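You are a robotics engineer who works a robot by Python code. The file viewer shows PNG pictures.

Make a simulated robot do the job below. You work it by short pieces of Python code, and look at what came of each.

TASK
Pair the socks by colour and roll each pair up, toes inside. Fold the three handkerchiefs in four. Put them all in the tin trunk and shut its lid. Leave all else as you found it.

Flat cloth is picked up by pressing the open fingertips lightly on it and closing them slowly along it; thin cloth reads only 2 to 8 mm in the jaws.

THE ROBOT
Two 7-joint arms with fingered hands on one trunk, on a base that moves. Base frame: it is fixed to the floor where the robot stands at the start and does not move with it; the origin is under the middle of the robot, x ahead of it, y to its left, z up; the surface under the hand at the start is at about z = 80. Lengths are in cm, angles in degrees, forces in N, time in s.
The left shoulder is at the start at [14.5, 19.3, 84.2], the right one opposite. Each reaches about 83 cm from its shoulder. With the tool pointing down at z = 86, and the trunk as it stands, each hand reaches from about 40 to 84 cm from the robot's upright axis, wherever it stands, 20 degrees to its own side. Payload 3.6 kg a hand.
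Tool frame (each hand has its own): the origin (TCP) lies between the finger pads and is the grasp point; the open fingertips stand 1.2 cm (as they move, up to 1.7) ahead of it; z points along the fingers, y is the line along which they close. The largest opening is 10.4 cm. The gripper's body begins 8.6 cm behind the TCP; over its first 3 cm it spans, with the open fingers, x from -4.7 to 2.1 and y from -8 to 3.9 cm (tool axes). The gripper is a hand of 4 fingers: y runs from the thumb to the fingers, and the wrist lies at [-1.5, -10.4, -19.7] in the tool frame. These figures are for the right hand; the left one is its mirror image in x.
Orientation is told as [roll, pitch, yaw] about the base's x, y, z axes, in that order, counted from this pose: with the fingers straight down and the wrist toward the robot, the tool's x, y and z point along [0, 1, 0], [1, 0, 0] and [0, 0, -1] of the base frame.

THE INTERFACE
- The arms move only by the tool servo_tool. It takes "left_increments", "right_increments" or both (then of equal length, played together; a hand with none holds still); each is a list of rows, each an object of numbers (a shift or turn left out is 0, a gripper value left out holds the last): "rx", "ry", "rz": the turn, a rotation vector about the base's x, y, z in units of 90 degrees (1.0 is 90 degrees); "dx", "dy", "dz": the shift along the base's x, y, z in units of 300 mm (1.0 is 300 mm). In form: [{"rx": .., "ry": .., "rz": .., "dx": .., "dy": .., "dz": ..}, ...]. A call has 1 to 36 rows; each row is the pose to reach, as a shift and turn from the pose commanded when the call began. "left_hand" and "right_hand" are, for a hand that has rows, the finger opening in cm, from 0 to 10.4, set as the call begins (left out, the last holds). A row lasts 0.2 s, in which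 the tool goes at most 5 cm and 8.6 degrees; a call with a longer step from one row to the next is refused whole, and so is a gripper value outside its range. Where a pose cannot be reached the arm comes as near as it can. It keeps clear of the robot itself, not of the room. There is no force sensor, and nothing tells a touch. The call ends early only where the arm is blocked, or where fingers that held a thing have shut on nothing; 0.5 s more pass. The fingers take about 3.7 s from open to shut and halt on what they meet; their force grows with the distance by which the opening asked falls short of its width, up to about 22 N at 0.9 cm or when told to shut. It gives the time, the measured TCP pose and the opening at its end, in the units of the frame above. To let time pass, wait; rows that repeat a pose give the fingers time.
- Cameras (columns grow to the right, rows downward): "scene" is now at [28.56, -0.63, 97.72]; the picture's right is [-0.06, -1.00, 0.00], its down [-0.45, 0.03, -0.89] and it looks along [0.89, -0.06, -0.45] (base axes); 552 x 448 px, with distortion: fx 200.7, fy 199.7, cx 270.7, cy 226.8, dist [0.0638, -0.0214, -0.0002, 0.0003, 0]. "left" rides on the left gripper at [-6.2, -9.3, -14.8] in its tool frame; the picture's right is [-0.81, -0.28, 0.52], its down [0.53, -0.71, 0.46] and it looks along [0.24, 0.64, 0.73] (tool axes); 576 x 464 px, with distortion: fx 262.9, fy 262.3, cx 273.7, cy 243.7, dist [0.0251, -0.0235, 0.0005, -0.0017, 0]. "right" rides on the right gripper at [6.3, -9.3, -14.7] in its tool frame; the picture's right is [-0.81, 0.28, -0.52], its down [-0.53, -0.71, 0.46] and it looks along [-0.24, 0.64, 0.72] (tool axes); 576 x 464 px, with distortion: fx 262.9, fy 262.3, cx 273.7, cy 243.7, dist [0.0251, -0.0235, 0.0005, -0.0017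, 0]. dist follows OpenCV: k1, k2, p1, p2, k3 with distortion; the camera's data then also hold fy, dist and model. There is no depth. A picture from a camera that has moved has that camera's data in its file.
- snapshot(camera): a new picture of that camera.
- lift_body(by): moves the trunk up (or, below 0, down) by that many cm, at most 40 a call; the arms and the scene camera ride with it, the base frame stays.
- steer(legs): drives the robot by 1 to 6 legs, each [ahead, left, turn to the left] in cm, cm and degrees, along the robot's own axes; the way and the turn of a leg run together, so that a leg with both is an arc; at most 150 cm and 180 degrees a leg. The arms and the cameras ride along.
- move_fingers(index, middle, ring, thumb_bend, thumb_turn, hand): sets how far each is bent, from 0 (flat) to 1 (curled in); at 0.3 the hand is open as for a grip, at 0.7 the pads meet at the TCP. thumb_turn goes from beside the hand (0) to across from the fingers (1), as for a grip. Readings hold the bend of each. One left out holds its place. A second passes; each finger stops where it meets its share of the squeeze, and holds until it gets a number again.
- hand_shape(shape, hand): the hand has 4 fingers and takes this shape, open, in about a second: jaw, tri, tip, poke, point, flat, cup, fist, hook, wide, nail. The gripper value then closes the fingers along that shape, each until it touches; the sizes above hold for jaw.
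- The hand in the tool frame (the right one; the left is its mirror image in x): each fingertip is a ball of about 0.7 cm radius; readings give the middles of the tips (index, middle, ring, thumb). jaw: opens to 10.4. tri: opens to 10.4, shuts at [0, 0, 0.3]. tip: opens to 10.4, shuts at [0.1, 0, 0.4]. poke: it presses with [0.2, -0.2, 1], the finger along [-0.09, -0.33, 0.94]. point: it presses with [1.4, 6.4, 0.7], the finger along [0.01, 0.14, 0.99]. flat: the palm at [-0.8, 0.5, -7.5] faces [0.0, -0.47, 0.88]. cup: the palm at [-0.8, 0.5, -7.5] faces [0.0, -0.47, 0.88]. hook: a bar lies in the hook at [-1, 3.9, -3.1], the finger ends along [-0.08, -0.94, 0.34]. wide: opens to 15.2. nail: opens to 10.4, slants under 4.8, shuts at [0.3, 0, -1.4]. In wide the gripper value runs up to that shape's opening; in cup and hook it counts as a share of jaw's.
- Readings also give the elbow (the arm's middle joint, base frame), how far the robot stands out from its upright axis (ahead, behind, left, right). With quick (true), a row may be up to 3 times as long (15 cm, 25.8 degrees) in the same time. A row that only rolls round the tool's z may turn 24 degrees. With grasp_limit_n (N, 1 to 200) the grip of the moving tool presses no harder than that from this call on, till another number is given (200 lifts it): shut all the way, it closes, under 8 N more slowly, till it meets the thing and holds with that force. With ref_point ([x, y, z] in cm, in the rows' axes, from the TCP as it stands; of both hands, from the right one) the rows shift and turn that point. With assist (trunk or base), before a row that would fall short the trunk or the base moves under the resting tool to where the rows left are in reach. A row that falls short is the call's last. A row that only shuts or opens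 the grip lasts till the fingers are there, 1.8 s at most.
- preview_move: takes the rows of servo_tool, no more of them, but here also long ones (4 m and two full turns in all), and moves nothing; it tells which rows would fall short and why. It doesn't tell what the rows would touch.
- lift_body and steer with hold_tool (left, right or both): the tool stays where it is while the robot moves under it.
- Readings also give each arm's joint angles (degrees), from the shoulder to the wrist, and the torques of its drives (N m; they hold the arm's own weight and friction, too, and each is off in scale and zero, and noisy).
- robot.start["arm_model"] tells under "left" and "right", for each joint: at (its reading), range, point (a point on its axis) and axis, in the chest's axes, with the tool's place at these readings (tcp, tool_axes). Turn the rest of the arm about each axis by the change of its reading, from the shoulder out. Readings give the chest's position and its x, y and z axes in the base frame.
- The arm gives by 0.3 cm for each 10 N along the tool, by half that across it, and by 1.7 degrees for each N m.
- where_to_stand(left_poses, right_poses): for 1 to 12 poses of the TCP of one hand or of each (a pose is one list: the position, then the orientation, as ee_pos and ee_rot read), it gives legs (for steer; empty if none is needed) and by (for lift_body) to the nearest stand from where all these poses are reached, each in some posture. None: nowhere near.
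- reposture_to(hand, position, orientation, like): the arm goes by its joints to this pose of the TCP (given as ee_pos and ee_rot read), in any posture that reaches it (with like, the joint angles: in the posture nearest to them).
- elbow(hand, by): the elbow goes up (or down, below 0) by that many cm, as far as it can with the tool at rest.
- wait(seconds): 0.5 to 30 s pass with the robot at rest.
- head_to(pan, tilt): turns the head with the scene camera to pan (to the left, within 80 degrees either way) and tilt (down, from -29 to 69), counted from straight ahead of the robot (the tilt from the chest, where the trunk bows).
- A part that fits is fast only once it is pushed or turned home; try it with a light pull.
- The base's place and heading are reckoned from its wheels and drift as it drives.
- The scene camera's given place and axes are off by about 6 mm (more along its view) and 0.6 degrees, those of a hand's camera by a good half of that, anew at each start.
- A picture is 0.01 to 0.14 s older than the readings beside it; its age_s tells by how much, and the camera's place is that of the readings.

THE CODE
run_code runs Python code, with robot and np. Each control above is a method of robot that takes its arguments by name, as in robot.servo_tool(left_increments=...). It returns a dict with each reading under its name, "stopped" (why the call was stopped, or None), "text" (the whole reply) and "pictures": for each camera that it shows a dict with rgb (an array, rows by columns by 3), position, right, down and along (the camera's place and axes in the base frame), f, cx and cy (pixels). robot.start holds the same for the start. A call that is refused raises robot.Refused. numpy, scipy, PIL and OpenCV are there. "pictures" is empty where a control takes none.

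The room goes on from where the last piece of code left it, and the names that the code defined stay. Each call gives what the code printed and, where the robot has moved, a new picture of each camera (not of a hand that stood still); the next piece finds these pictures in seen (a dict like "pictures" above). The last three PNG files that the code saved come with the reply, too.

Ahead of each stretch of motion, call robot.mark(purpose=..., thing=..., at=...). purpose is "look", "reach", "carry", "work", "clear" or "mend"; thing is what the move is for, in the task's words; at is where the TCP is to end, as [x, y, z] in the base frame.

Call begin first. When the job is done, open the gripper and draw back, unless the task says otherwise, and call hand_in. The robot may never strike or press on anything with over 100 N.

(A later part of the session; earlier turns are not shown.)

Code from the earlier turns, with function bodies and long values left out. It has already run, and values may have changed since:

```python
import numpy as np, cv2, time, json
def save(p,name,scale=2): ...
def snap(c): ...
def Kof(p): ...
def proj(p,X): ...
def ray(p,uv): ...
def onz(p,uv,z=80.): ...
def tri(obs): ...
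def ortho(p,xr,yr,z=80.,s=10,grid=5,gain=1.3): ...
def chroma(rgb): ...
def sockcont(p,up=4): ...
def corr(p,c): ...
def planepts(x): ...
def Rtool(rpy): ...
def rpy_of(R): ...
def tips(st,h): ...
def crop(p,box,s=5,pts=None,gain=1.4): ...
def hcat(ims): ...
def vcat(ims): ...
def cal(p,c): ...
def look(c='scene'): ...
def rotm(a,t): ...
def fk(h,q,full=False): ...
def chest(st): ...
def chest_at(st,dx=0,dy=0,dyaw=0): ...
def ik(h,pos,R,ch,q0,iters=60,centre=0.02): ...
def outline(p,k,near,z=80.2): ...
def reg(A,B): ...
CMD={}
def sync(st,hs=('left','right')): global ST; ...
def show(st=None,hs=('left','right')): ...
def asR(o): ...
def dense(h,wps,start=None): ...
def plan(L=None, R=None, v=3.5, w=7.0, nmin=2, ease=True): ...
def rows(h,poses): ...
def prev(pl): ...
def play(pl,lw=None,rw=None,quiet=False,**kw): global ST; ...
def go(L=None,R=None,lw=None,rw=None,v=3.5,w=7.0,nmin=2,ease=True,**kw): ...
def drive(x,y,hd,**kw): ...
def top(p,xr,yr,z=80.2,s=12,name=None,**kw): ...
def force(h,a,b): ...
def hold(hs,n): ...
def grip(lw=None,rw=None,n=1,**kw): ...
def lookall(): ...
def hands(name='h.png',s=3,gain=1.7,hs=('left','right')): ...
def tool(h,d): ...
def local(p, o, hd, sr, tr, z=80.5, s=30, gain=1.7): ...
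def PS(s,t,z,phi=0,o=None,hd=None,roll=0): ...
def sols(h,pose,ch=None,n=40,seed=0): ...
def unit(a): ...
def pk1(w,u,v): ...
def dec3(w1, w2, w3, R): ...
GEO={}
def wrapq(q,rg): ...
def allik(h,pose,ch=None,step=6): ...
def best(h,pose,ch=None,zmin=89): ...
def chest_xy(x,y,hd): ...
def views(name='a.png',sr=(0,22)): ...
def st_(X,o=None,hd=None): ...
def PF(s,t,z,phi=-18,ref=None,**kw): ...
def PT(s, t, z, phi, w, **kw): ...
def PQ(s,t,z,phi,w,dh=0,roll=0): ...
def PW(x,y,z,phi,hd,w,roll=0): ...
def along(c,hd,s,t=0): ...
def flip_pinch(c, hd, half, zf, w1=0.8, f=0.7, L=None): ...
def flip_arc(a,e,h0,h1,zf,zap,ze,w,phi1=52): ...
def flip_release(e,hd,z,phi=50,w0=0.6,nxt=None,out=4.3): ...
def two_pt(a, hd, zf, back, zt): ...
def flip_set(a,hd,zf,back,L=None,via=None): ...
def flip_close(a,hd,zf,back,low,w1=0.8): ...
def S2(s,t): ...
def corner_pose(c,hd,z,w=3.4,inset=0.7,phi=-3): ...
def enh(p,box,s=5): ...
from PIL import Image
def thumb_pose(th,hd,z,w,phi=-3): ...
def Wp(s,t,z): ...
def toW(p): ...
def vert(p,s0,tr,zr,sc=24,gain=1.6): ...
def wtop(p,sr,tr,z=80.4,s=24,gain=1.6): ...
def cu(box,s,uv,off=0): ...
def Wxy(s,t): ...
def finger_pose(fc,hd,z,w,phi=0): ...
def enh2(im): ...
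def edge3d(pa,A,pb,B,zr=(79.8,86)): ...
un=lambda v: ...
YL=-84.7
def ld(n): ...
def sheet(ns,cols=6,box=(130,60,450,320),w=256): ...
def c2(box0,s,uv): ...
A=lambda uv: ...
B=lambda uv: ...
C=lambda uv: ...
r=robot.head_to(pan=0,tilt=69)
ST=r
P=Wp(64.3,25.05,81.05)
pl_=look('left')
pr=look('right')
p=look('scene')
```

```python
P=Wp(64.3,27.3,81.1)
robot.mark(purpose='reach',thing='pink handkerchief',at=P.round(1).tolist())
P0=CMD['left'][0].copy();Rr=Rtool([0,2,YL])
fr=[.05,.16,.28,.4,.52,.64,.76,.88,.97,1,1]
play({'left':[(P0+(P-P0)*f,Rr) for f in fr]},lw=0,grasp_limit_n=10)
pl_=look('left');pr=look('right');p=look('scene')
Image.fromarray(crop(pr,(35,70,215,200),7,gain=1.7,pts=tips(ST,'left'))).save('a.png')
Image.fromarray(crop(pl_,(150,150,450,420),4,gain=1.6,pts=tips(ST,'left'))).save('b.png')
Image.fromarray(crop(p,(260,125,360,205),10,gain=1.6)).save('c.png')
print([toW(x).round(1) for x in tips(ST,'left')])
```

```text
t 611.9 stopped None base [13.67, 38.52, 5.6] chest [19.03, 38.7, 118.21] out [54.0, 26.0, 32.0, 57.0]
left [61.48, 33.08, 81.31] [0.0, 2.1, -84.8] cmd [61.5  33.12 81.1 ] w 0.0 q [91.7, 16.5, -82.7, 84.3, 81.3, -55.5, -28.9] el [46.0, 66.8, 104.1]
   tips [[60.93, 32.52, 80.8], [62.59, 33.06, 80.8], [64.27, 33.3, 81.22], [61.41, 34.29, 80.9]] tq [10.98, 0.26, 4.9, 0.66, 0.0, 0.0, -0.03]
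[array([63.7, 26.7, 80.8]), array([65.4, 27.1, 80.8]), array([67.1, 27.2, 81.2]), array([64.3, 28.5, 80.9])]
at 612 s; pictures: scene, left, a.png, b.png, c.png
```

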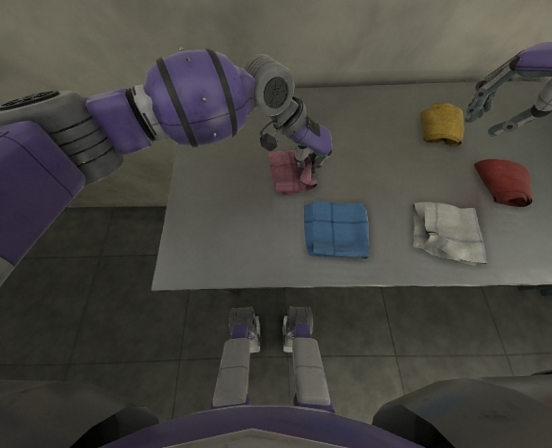

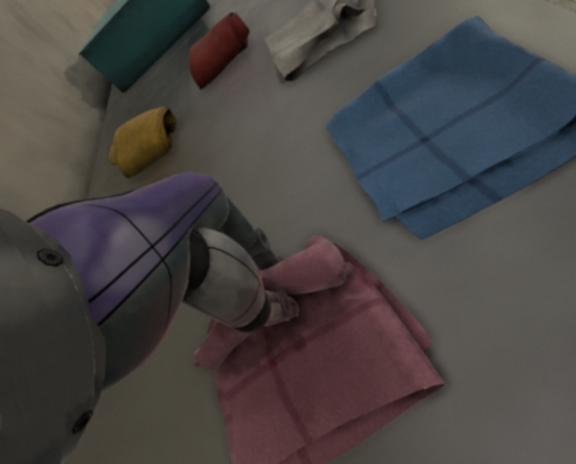

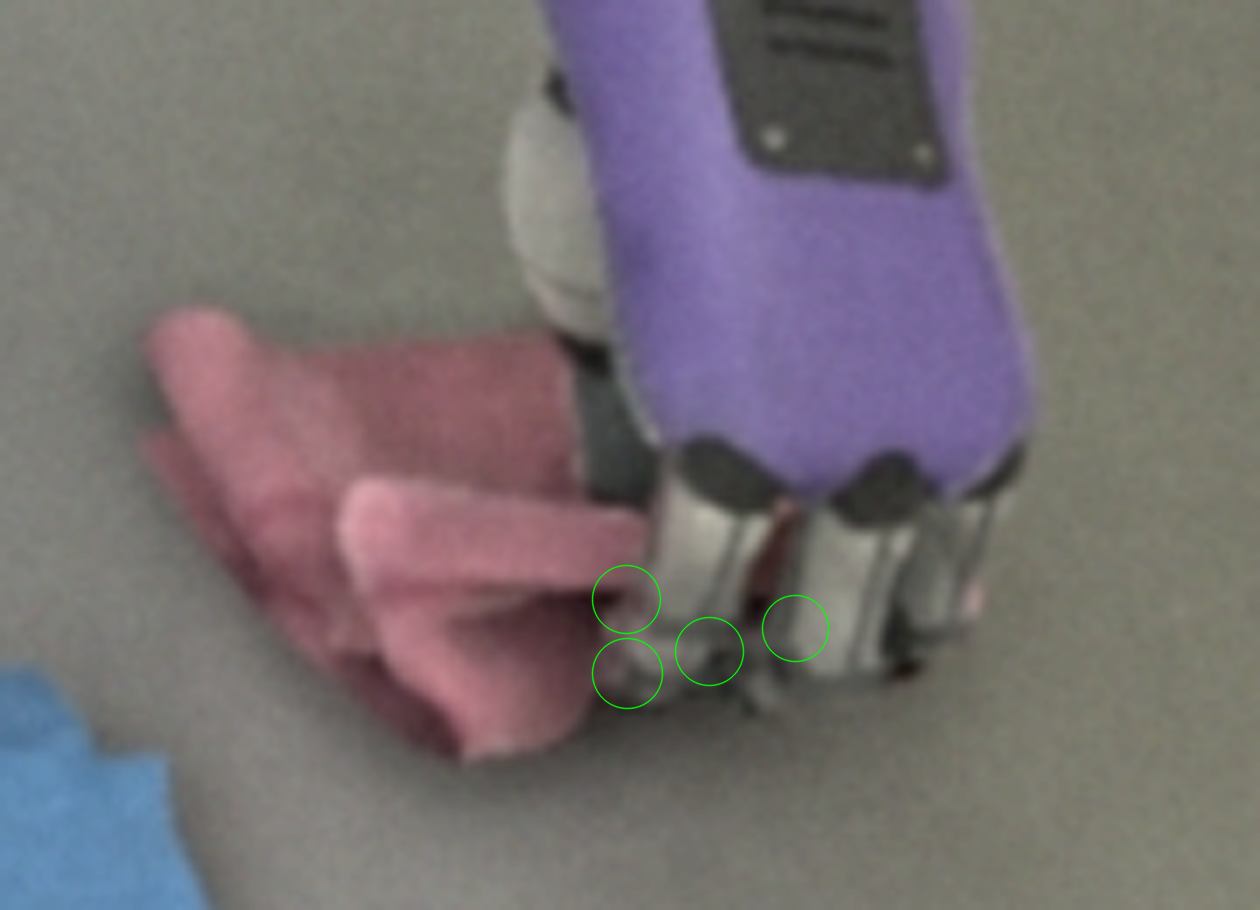

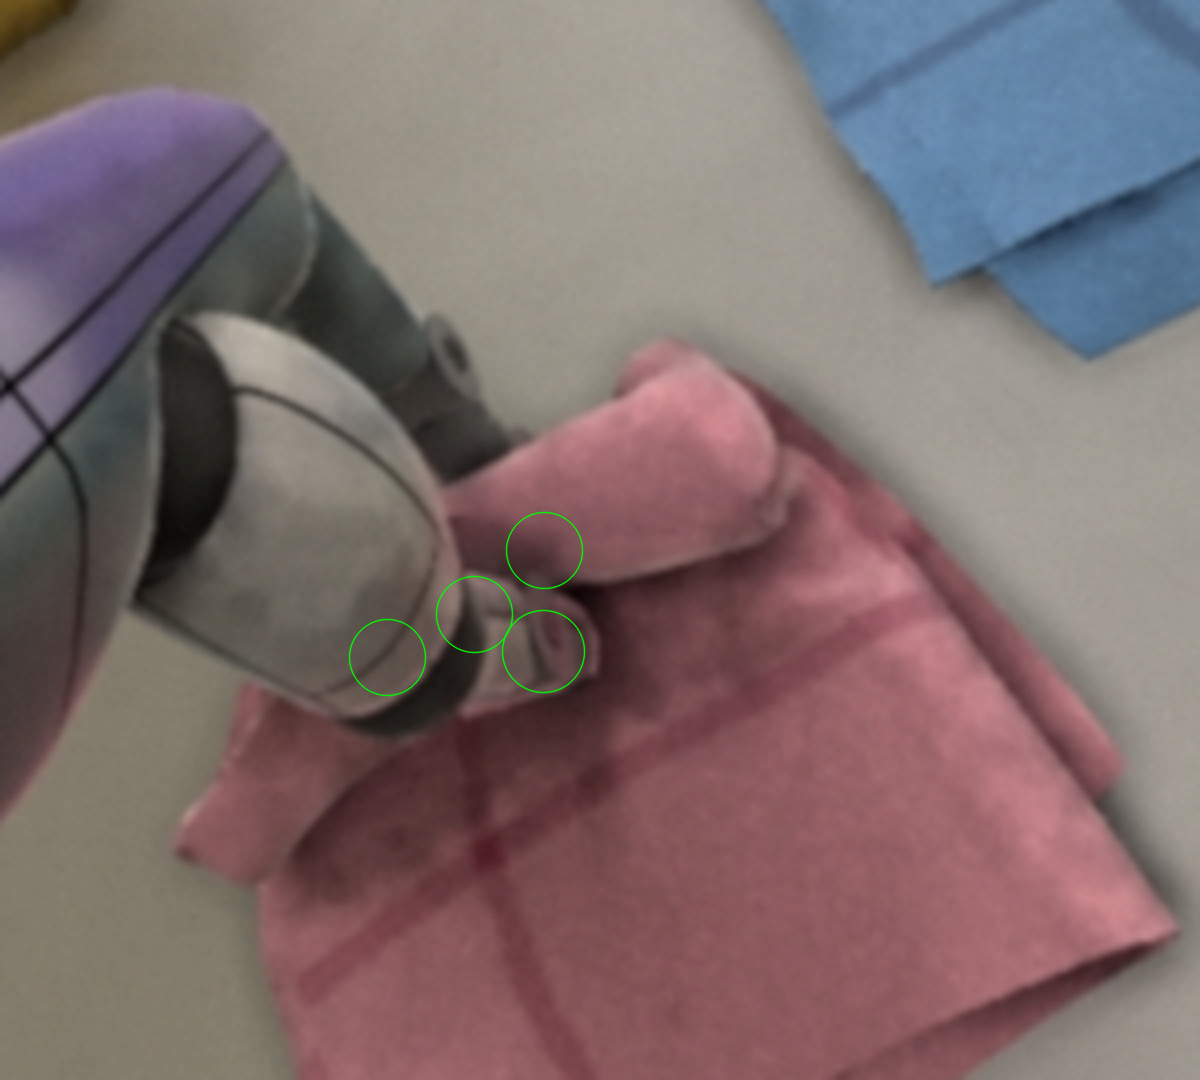

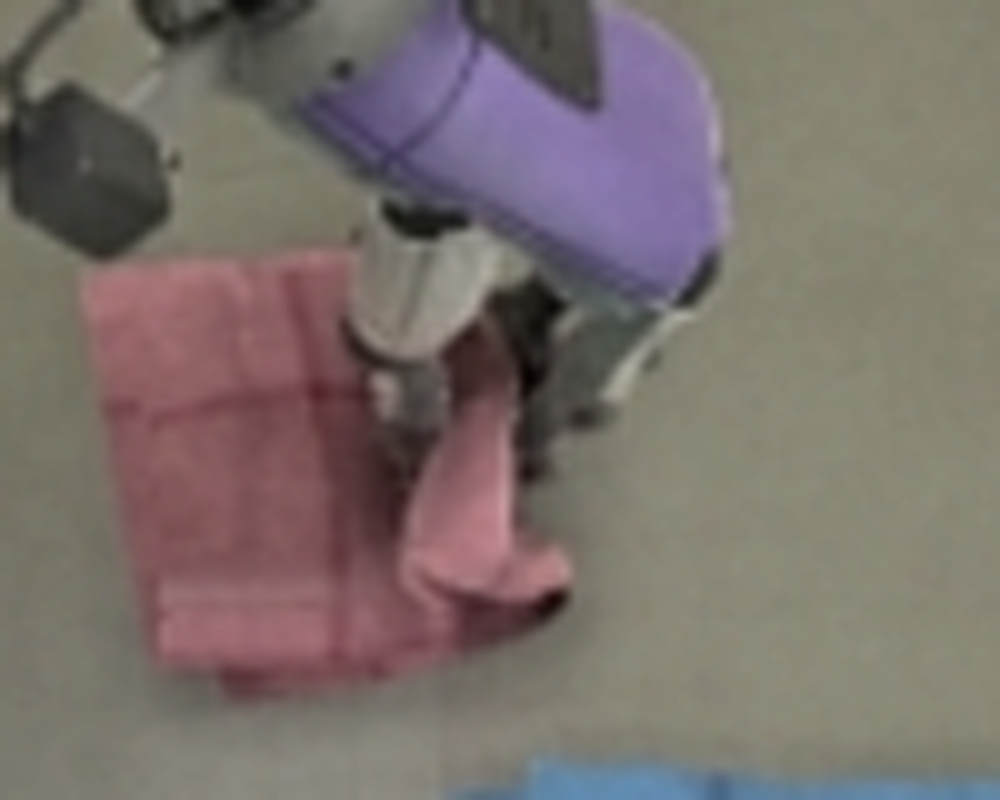

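```python
P=Wp(62,31,99)
robot.mark(purpose='carry',thing='pink handkerchief',at=P.round(1).tolist())
go(L=[(Wp(64.3,28.3,85),Rtool([0,2,YL])),(Wp(64,30.5,90),Rtool([0,0,YL])),(P,Rtool([0,0,YL+10]))],v=1.6)
pl_=look('left');pr=look('right');p=look('scene')
Image.fromarray(crop(pr,(0,0,220,200),5,gain=1.7,pts=tips(ST,'left'))).save('a.png')
Image.fromarray(crop(pl_,(150,150,450,420),4,gain=1.6,pts=tips(ST,'left'))).save('b.png')
Image.fromarray(crop(p,(250,70,370,205),7,gain=1.6)).save('c.png')
```

```text
t 615.4 stopped None base [13.67, 38.52, 5.6] chest [19.09, 38.71, 118.05] out [50.0, 26.0, 38.0, 57.0]
left [58.8, 36.54, 99.05] [-0.1, 0.0, -74.7] cmd [58.87 36.59 99.  ] w 0.0 q [107.1, 27.9, -74.0, 107.8, 85.8, -66.2, -2.6] el [46.2, 72.9, 112.5]
   tips [[58.36, 35.87, 98.56], [59.91, 36.57, 98.58], [61.51, 37.24, 98.96], [58.48, 37.56, 98.61]] tq [12.02, 0.61, 7.36, 0.19, 0.02, 0.48, 0.09]
at 616 s; pictures: scene, left, a.png, b.png, c.png
```

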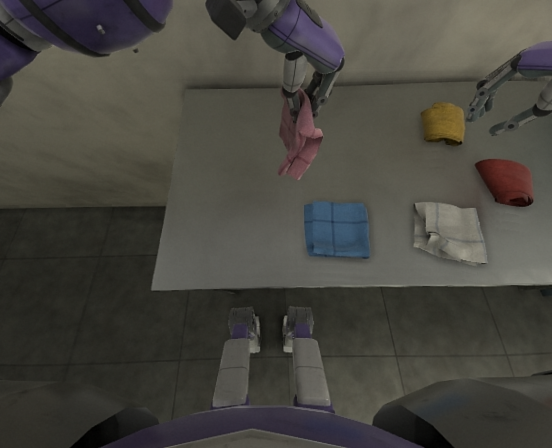

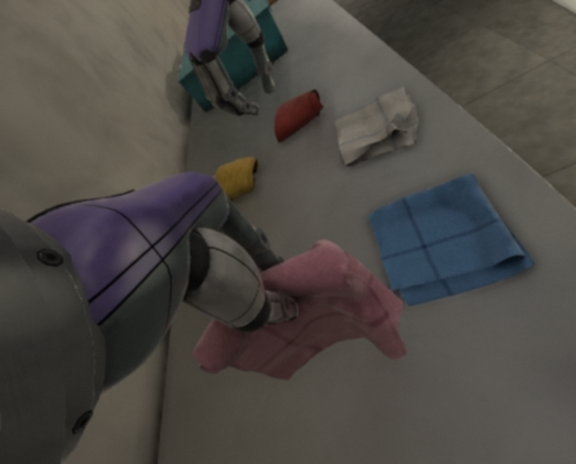

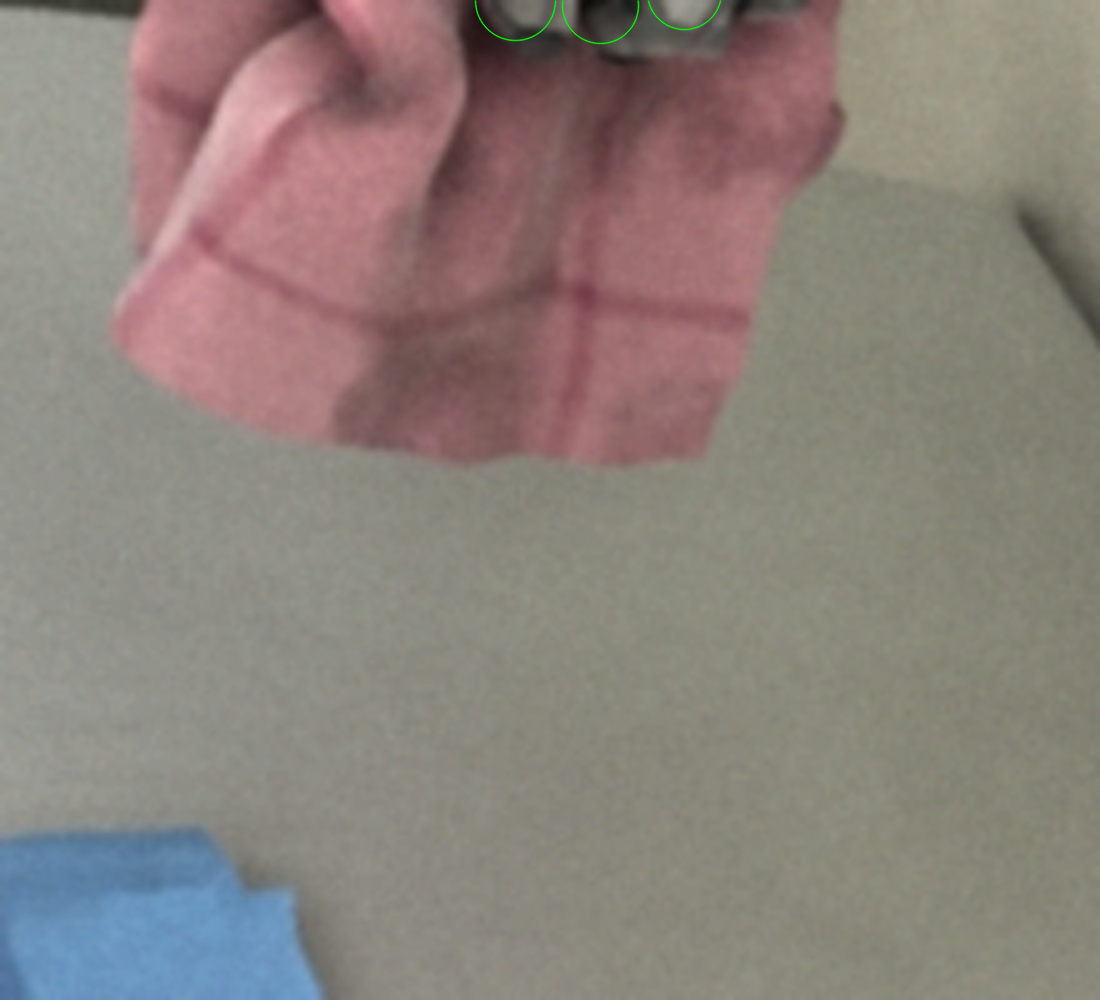

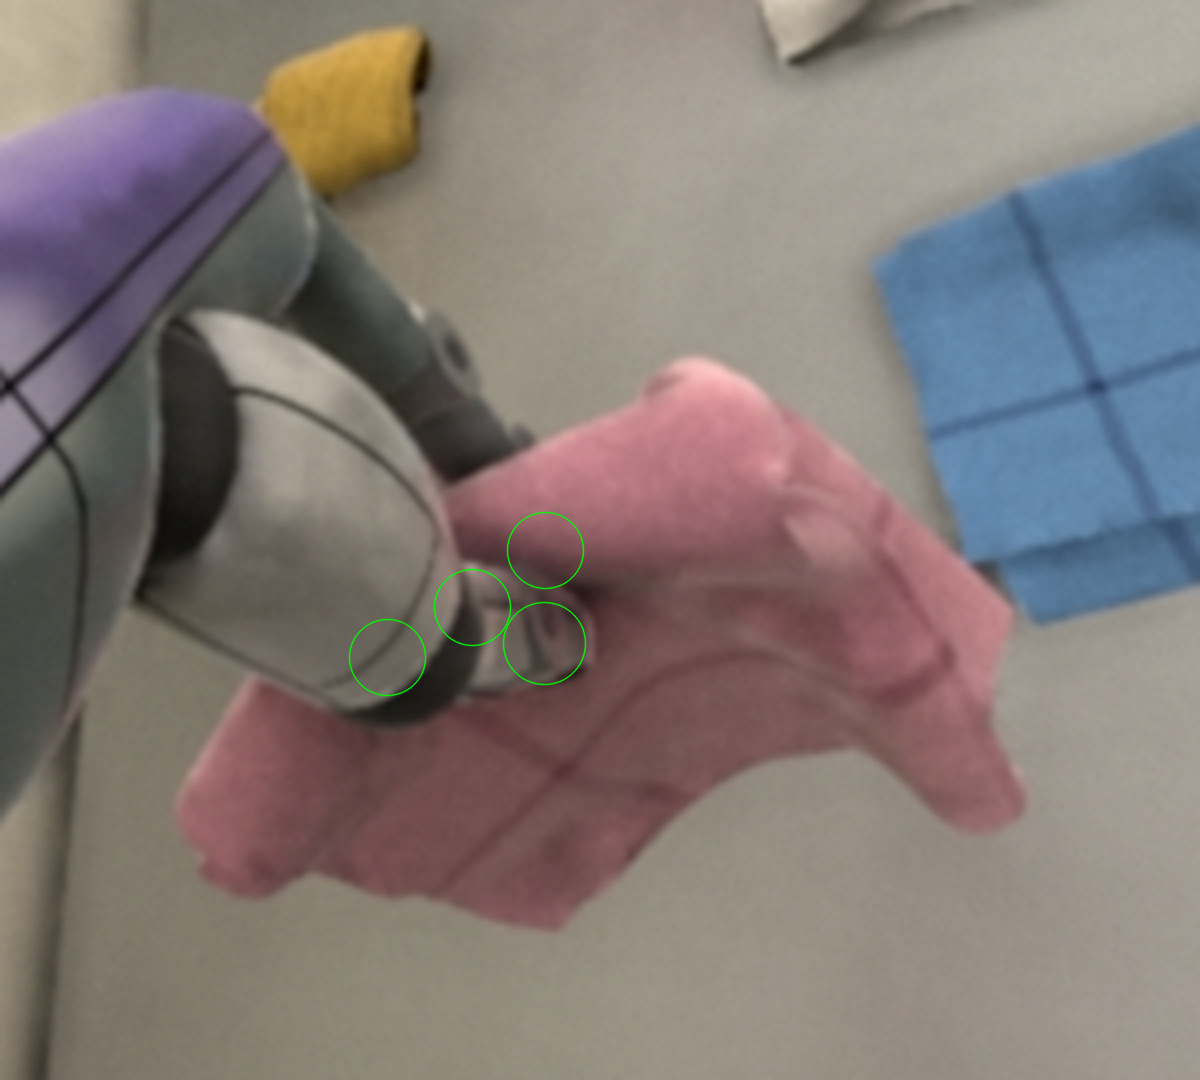

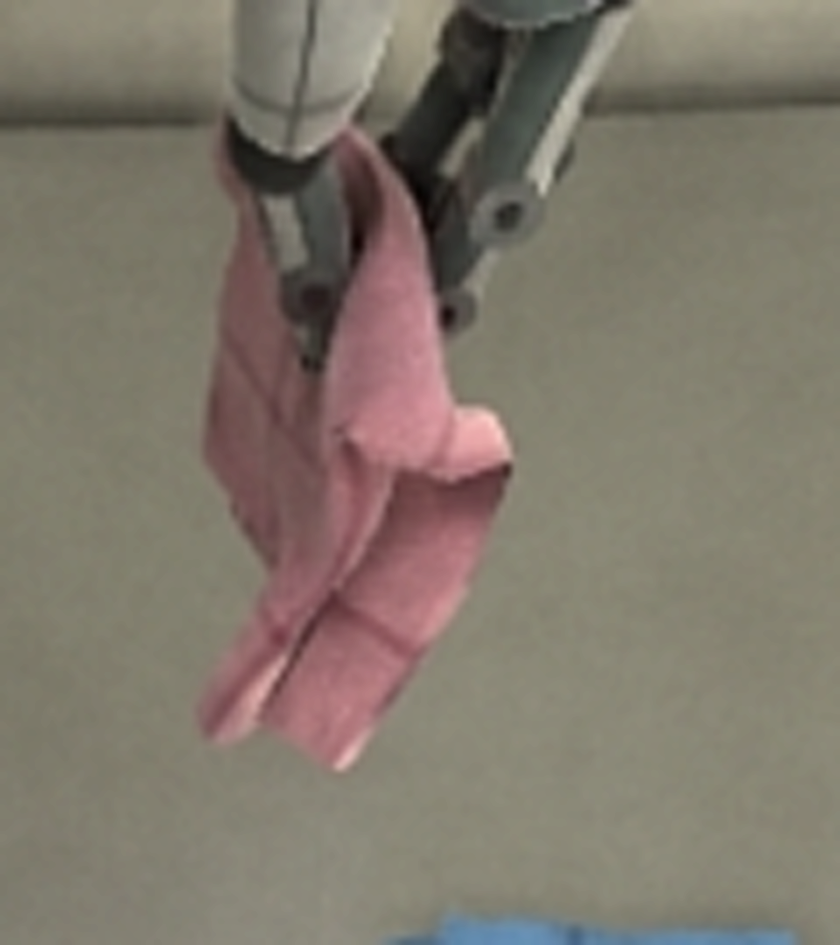

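```python
A=lambda uv:(pr,cu((0,0),5,uv));B=lambda uv:(pl_,cu((150,150),4,uv));C=lambda uv:(p,cu((250,70),7,uv))
for nm,obs in dict(Fnear=[A((118,325)),C((345,765))],Fnear2=[B((1010,620)),C((345,765))],Tnear=[B((1000,822)),C((213,738))],Tfar=[B((560,925)),C((205,450))]).items():
    X,e=tri(obs);print(nm,toW(X).round(1),e)
# bottom edge of finger-side half on plane t=31
for uv in [(300,440),(470,463),(620,465),(705,455)]:
    d=ray(pr,[A(uv)[1]])[0];o=toW(pr['position']);dw=toW(d);print(uv,(o+dw*(30.5-o[1])/dw[1]).round(1))
a=cal({k:(np.array(v) if isinstance(v,list) else v) for k,v in ld('091_scene').items()},'scene')
print(toW(a['position']))
for nm,uv,z in [('FLb',(783,343),80),('BLb',(737,165),80),('Fb',(1100,335),80),('FLt',(846,274),91.5),('BLt',(774,59),91.5),('hL',(1033,232),91.5),('hinge1',(870,54),91.8),('hinge2',(1045,57),91.8)]:
    print(nm,toW(onz(a,[(uv[0]/2,uv[1]/2)],z)[0]).round(1))
```

```text
Fnear [55.2 31.  91. ] [0.17 0.17]
Fnear2 [55.  31.2 90.8] [0.26 0.26]
Tnear [56.7 34.7 89.8] [0.15 0.15]
Tfar [66.1 34.8 90.9] [0.16 0.16]
(300, 440) [58.  30.5 89.2]
(470, 463) [61.1 30.5 88.9]
(620, 465) [64.3 30.5 89.2]
(705, 455) [66.1 30.5 89.7]
[ 24.09191799 -25.81543635 124.23069171]
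FLb [ 55.3 -57.1  80. ]
BLb [ 87.8 -56.8  80. ]
Fb [ 55.4 -96.2  80. ]
FLt [ 55.2 -56.8  91.5]
BLt [ 90.3 -56.7  91.5]
hL [ 60.1 -77.1  91.5]
hinge1 [ 90.3 -68.8  91.8]
hinge2 [ 90.6 -92.5  91.8]
at 616 s; pictures: none, as the robot has not moved
```

```python
LC=(Wp(65,61,103),Rtool([0,-5,-45]));RC=(Wp(64,13,107),Rtool([0,0,12]))
pl=plan(L=[LC],R=[RC],v=3.0,w=6)
prev(pl)
print(best('left',LC));print(best('right',RC))
print(robot.start['arm_model']['right'].keys() if isinstance(robot.start['arm_model']['right'],dict) else '')
print(GEO['right']['rg'])
print(ST['text'])
```

```text
13 rows: every row is in reach
left fingertips at the last pose, as now bent (base frame): [[59.0, 65.9, 102.6], [60.1, 67.3, 102.6], [61.0, 68.7, 102.9], [58.4, 67.4, 102.6]]
right fingertips at the last pose, as now bent (base frame): [[64.1, 19.8, 106.6], [64.5, 18.2, 106.6], [64.8, 16.6, 106.9], [60.6, 18.5, 106.7]]
(array([106.08496348,  76.56434683, -67.72058707, 113.85651033,
       102.34982705, -60.19640451, -15.48624161]), array([ 25.92562735,  88.59328872, 116.17595627]), np.float64(54.80359548688395))
(array([-18.84566232, 108.49823853,  61.53974433, 127.75425178,
        79.72280277, -67.94728445,  51.90579153]), array([ 35.4046322 ,  -7.96365479, 124.54999364]), np.float64(38.50176146908839))
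dict_keys(['at', 'range', 'point', 'axis', 'slides', 'tcp', 'tool_axes'])
[[ -66.  170.]
 [ -23.  147.]
 [-147.  147.]
 [   2.  144.]
 [-164.  164.]
 [-115.  115.]
 [-172.  172.]]
time_s: 615.4
left_ee_pos: [58.8, 36.54, 99.05]
left_ee_rot: [-0.1, 0.0, -74.7]
left_width: 0.0
left_shape: jaw
left_bend: [0.7, 0.71, 0.72, 0.7, 1.0]
left_fingertips: [[-0.6, 0.53, 0.49], [1.08, 0.26, 0.47], [2.8, 0.04, 0.09], [-0.04, -1.07, 0.44]]
left_joint angles: [107.1, 27.9, -74.0, 107.8, 85.8, -66.2, -2.6]
left_joint torques: [12.02, 0.61, 7.36, 0.19, 0.02, 0.48, 0.09]
left_elbow: [46.2, 72.9, 112.5]
right_ee_pos: [60.63, 6.6, 98.03]
right_ee_rot: [-0.1, 0.0, 39.9]
right_width: 2.21
right_shape: jaw
right_bend: [0.62, 0.62, 0.62, 0.62, 1.0]
right_fingertips: [[0.53, 1.78, 0.42], [-1.06, 1.76, 0.39], [-2.7, 1.79, 0.01], [-0.05, -1.95, 0.26]]
right_joint angles: [82.5, 95.0, -55.5, 114.8, 102.5, -52.2, -17.3]
right_joint torques: [6.38, 6.49, 7.25, -0.31, 0.24, 0.62, -0.01]
right_elbow: [26.5, -11.4, 118.6]
left joints allow a turn about the tool's z of: [160.0, -170.0]
trunk travel left (down, up): [-40.5, 13.1]
robot x, y, heading: [13.67, 38.52, 5.6]
stands out: [50.0, 26.0, 38.0, 57.0]
chest position: [19.09, 38.71, 118.05]
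chest axes: [[0.8796, 0.086, -0.4679], [-0.0973, 0.9953, 0.0], [0.4657, 0.0455, 0.8838]]
head pan, tilt: [-0.1, 68.8]
at 616 s; pictures: scene
```

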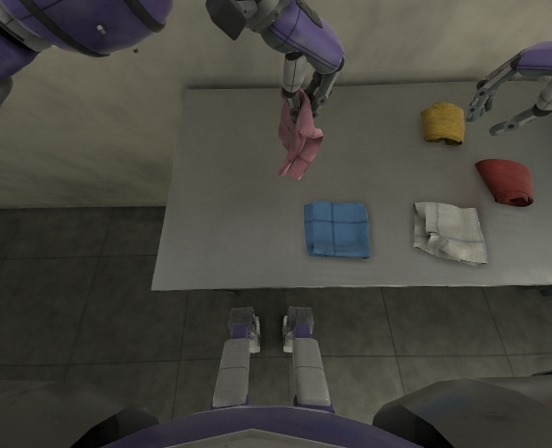

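```python
robot.mark(purpose='carry',thing='pink handkerchief',at=Wp(61,-44,103).round(1).tolist())
play(pl,rw=5.5)
b=Wp(13,-68,0);drive(b[0],b[1],5.3)
r=robot.head_to(pan=-8,tilt=52);ST=r
p=look('scene');pr=look('right');pl_=look('left')
Image.fromarray(crop(p,(0,0,552,448),2,gain=1.3)).save('a.png')
Image.fromarray(crop(pr,(0,0,576,464),2,gain=1.4)).save('b.png')
Image.fromarray(crop(pl_,(0,0,576,464),2,gain=1.4)).save('c.png')
```

```text
t 619.6 stopped None base [13.67, 38.52, 5.6] chest [19.06, 38.7, 118.18] out [53.0, 26.0, 56.0, 55.0]
left [59.06, 66.74, 103.01] [-0.1, -4.7, -44.9] cmd [ 59.09  66.74 103.  ] w 0.0 q [100.4, 75.8, -61.3, 113.8, 101.1, -61.9, -14.9] el [26.1, 88.5, 115.5]
   tips [[59.04, 65.91, 102.57], [60.03, 67.29, 102.56], [61.07, 68.69, 102.92], [58.3, 67.44, 102.48]] tq [7.67, 3.36, 7.24, -0.23, 0.16, 0.48, 0.03]
right [62.48, 18.86, 106.99] [0.1, -0.1, 12.2] cmd [ 62.53  18.86 107.  ] w 5.36 q [99.2, 69.0, -48.1, 127.9, 71.8, -88.3, 46.4] el [38.5, -7.2, 114.9]
   tips [[65.71, 20.2, 106.64], [66.13, 18.49, 106.59], [66.48, 16.99, 106.95], [59.07, 18.12, 106.72]] tq [10.17, 2.0, 6.31, -0.52, -0.33, 0.5, -0.04]
t 629.5 stopped None base [19.37, -66.98, 5.6] chest [24.41, -66.52, 118.18] out [53.0, 26.0, 56.0, 55.0]
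left [64.37, -38.38, 103.02] [0.0, -4.7, -44.8] cmd [ 64.37 -38.38 103.02] w 0.0 q [100.4, 75.7, -61.3, 113.7, 101.1, -62.0, -15.0] el [31.4, -16.7, 115.6]
   tips [[64.35, -39.21, 102.58], [65.34, -37.82, 102.57], [66.38, -36.43, 102.93], [63.61, -37.68, 102.49]] tq [7.96, 3.34, 7.19, -0.19, 0.4, 0.5, 0.01]
right [67.88, -86.26, 107.02] [0.1, -0.1, 12.4] cmd [ 67.88 -86.26 107.02] w 5.36 q [99.2, 69.0, -48.1, 127.9, 71.9, -88.3, 46.3] el [44.0, -112.4, 114.9]
   tips [[71.1, -84.91, 106.67], [71.53, -86.61, 106.62], [71.88, -88.11, 106.98], [64.47, -87.01, 106.75]] tq [10.51, 1.76, 6.09, -0.43, -0.37, 0.43, 0.01]
at 631 s; pictures: scene, right, left, a.png, b.png, c.png
```

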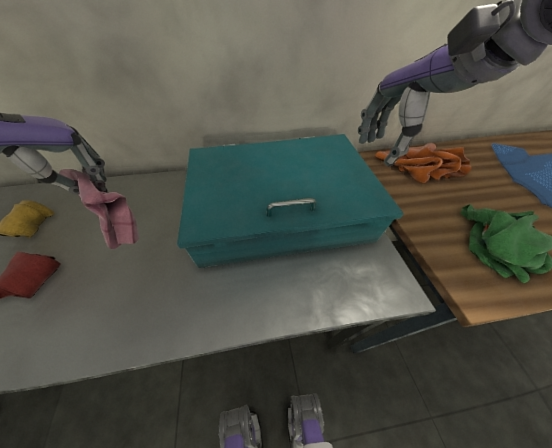

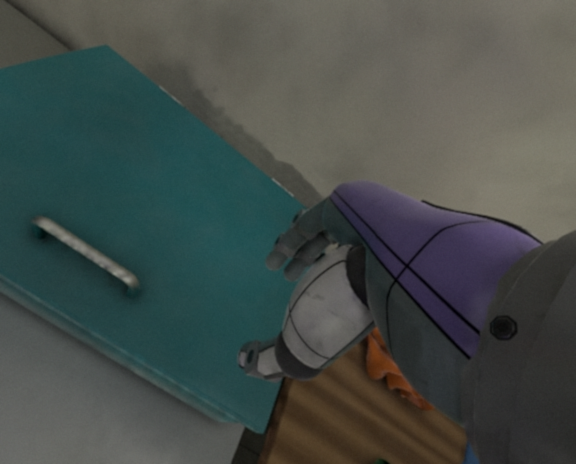

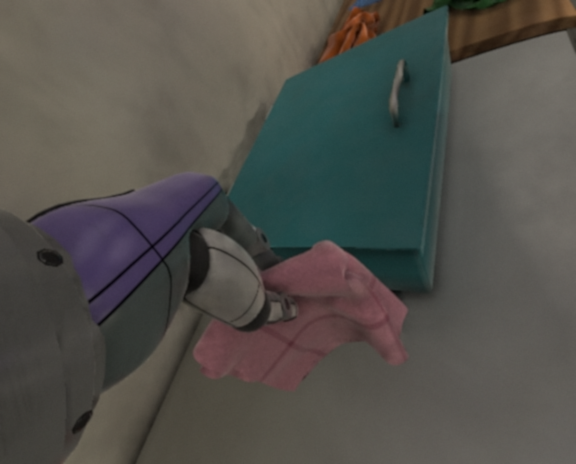

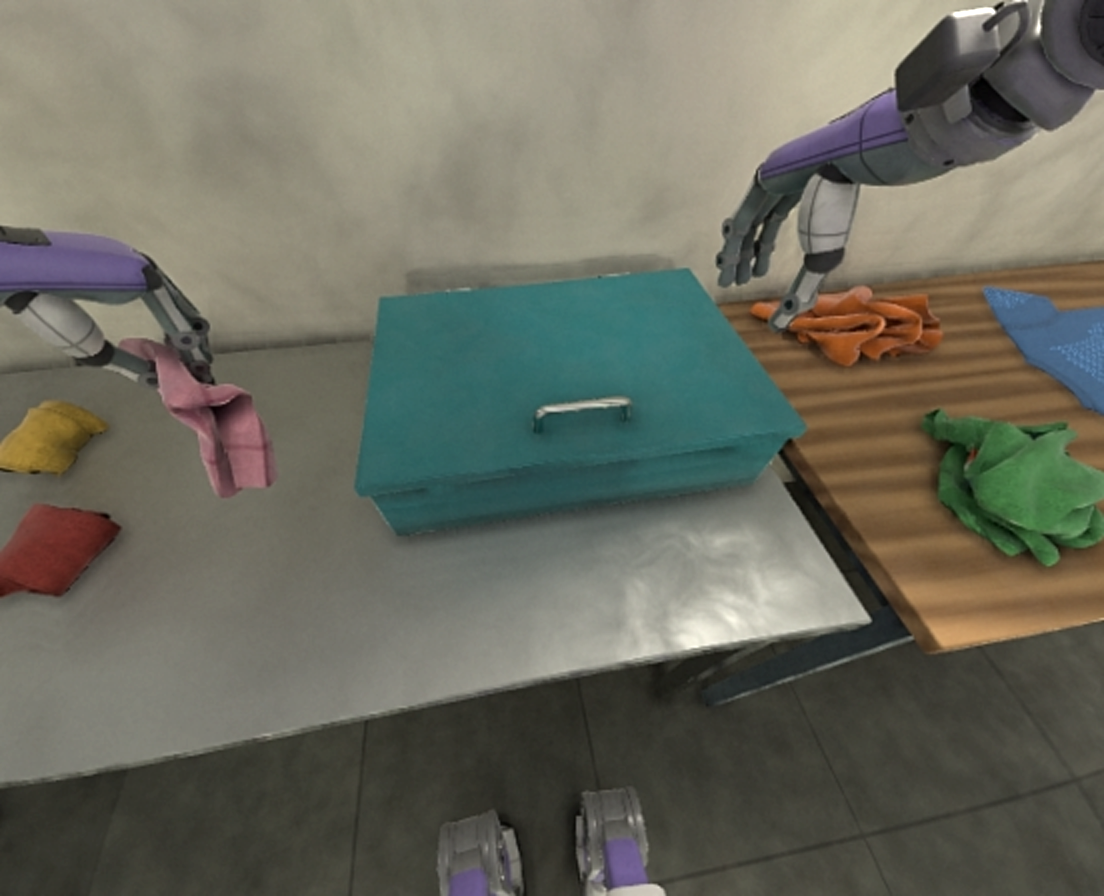

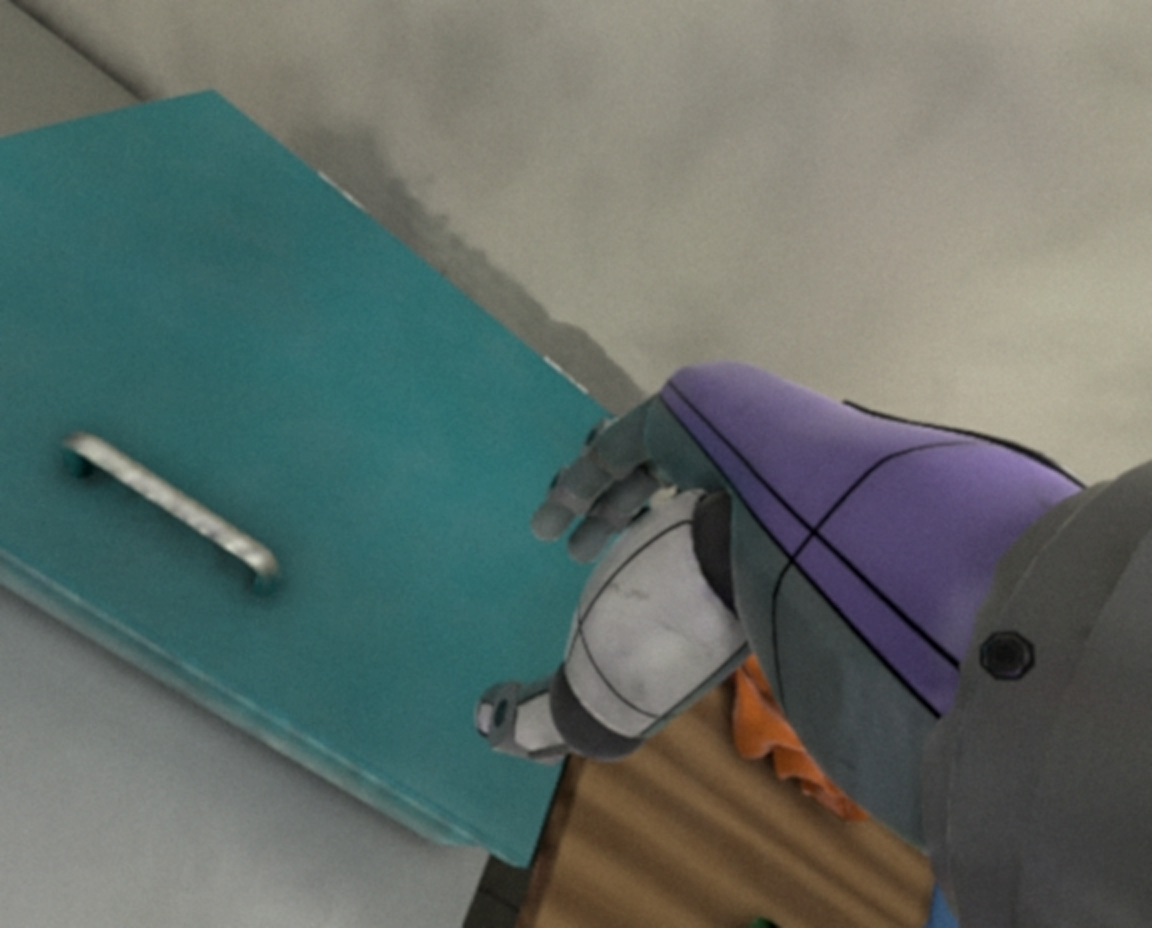

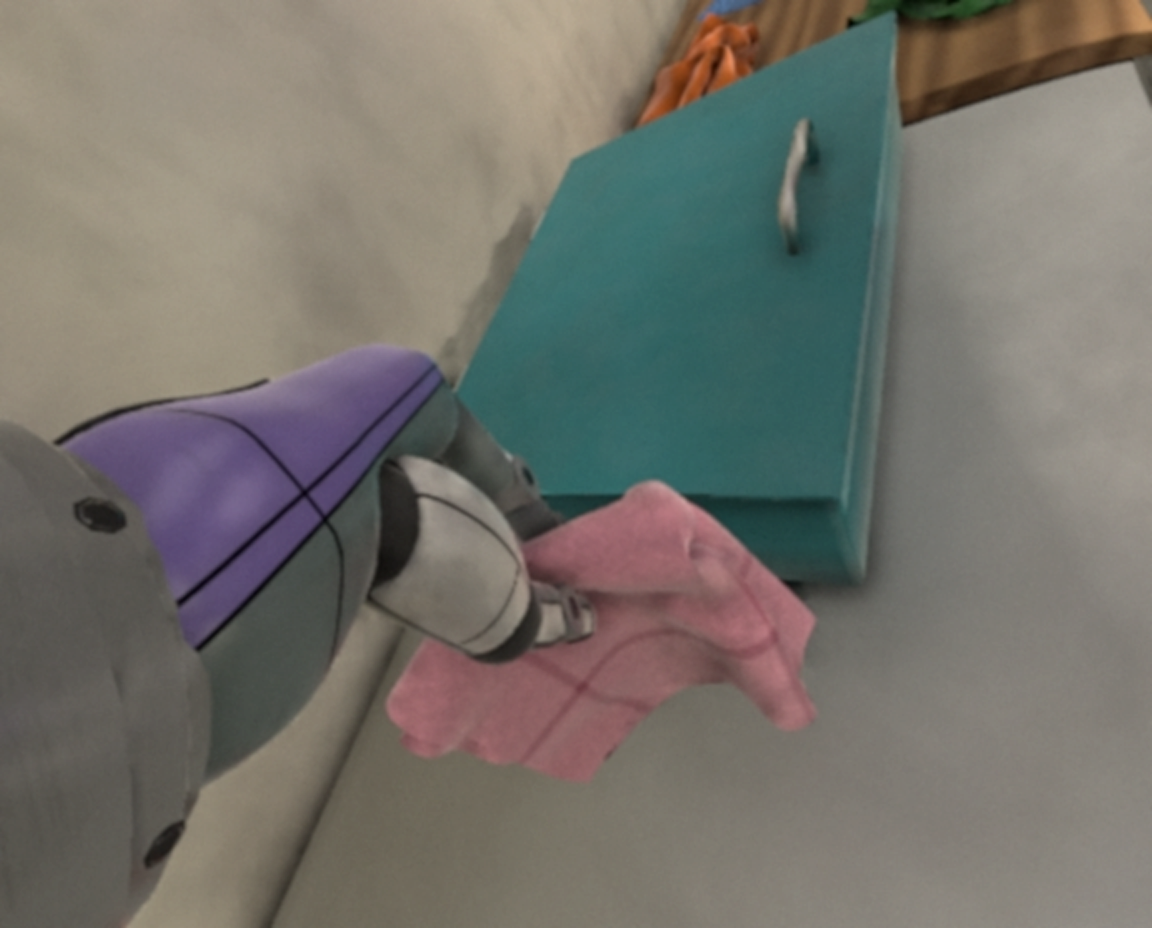

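```python
S2=lambda uv:(p,cu((0,0),2,uv));R2=lambda uv:(pr,cu((0,0),2,uv));L2=lambda uv:(pl_,cu((0,0),2,uv))
pts=dict(BLt=[S2((380,297)),R2((213,90))],BRt=[S2((690,268)),L2((572,160))],FRt=[S2((805,428)),R2((528,866)),L2((896,11))],FLt=[S2((355,487)),L2((838,497))],
 FLb=[S2((398,535)),L2((862,583))],FRb=[S2((753,484)),R2((440,843))],
 hLfoot=[S2((538,430)),R2((78,468)),L2((793,250))],hRfoot=[S2((627,419)),R2((263,582)),L2((812,160))],hLtop=[S2((541,411)),R2((78,443)),L2((786,222))],hRtop=[S2((626,401)),R2((266,562)),L2((803,125))],
 hinge1=[S2((458,290)),R2((341,189))],hinge2=[S2((613,276)),R2((566,374)),L2((536,228))])
TP={}
for nm,obs in pts.items():
    X,e=tri(obs);TP[nm]=toW(X);print(nm,toW(X).round(1),e)
Image.fromarray(crop(p,(165,120,415,285),5,gain=1.7)).save('a.png')
Image.fromarray(crop(pr,(0,180,280,450),4,gain=1.7)).save('b.png')
Image.fromarray(crop(pl_,(330,0,480,310),4,gain=1.8)).save('c.png')
for uv in [(0,783),(500,688),(870,622)]: print('edge',toW(onz(p,[S2(uv)[1]],80)[0]).round(1))
for uv in [(10,373),(350,340)]: print('wall',toW(onz(p,[S2(uv)[1]],80)[0]).round(1))
for uv in [(20,8),(130,92)]: print('wall',toW(onz(pr,[R2(uv)[1]],80)[0]).round(1))
for uv in [(275,920),(400,640)]: print('wall',toW(onz(pl_,[L2(uv)[1]],80)[0]).round(1))
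```

```text
BLt [ 89.  -53.7  92.4] [0.02 0.02]
BRt [  90.2 -102.3   92.3] [0.03 0.03]
FRt [  55.6 -102.7   92.5] [0.23 0.2  0.14]
FLt [ 54.6 -54.4  92.5] [0.08 0.08]
FLb [ 55.1 -55.1  80.3] [0.11 0.11]
FRb [  56.4 -102.6   79.7] [0.07 0.07]
hLfoot [ 59.4 -73.5  92.7] [0.05 0.04 0.08]
hRfoot [ 59.7 -83.5  92.8] [0.22 0.21 0.02]
hLtop [ 59.6 -73.7  95.1] [0.31 0.1  0.24]
hRtop [ 59.7 -83.2  95.6] [0.1  0.04 0.07]
hinge1 [ 90.2 -65.1  92. ] [0.03 0.03]
hinge2 [ 90.5 -89.8  92.2] [0.13 0.07 0.06]
edge [ 36. -22.  80.]
edge [ 37.  -66.4  80. ]
edge [  37.9 -106.3   80. ]
wall [94.9  9.9 80. ]
wall [ 96.7 -43.6  80. ]
wall [ 95.9 -23.8  80. ]
wall [ 96.2 -37.8  80. ]
wall [ 95.4 -17.5  80. ]
wall [ 96.2 -42.4  80. ]
at 631 s; pictures: a.png, b.png, c.png
```

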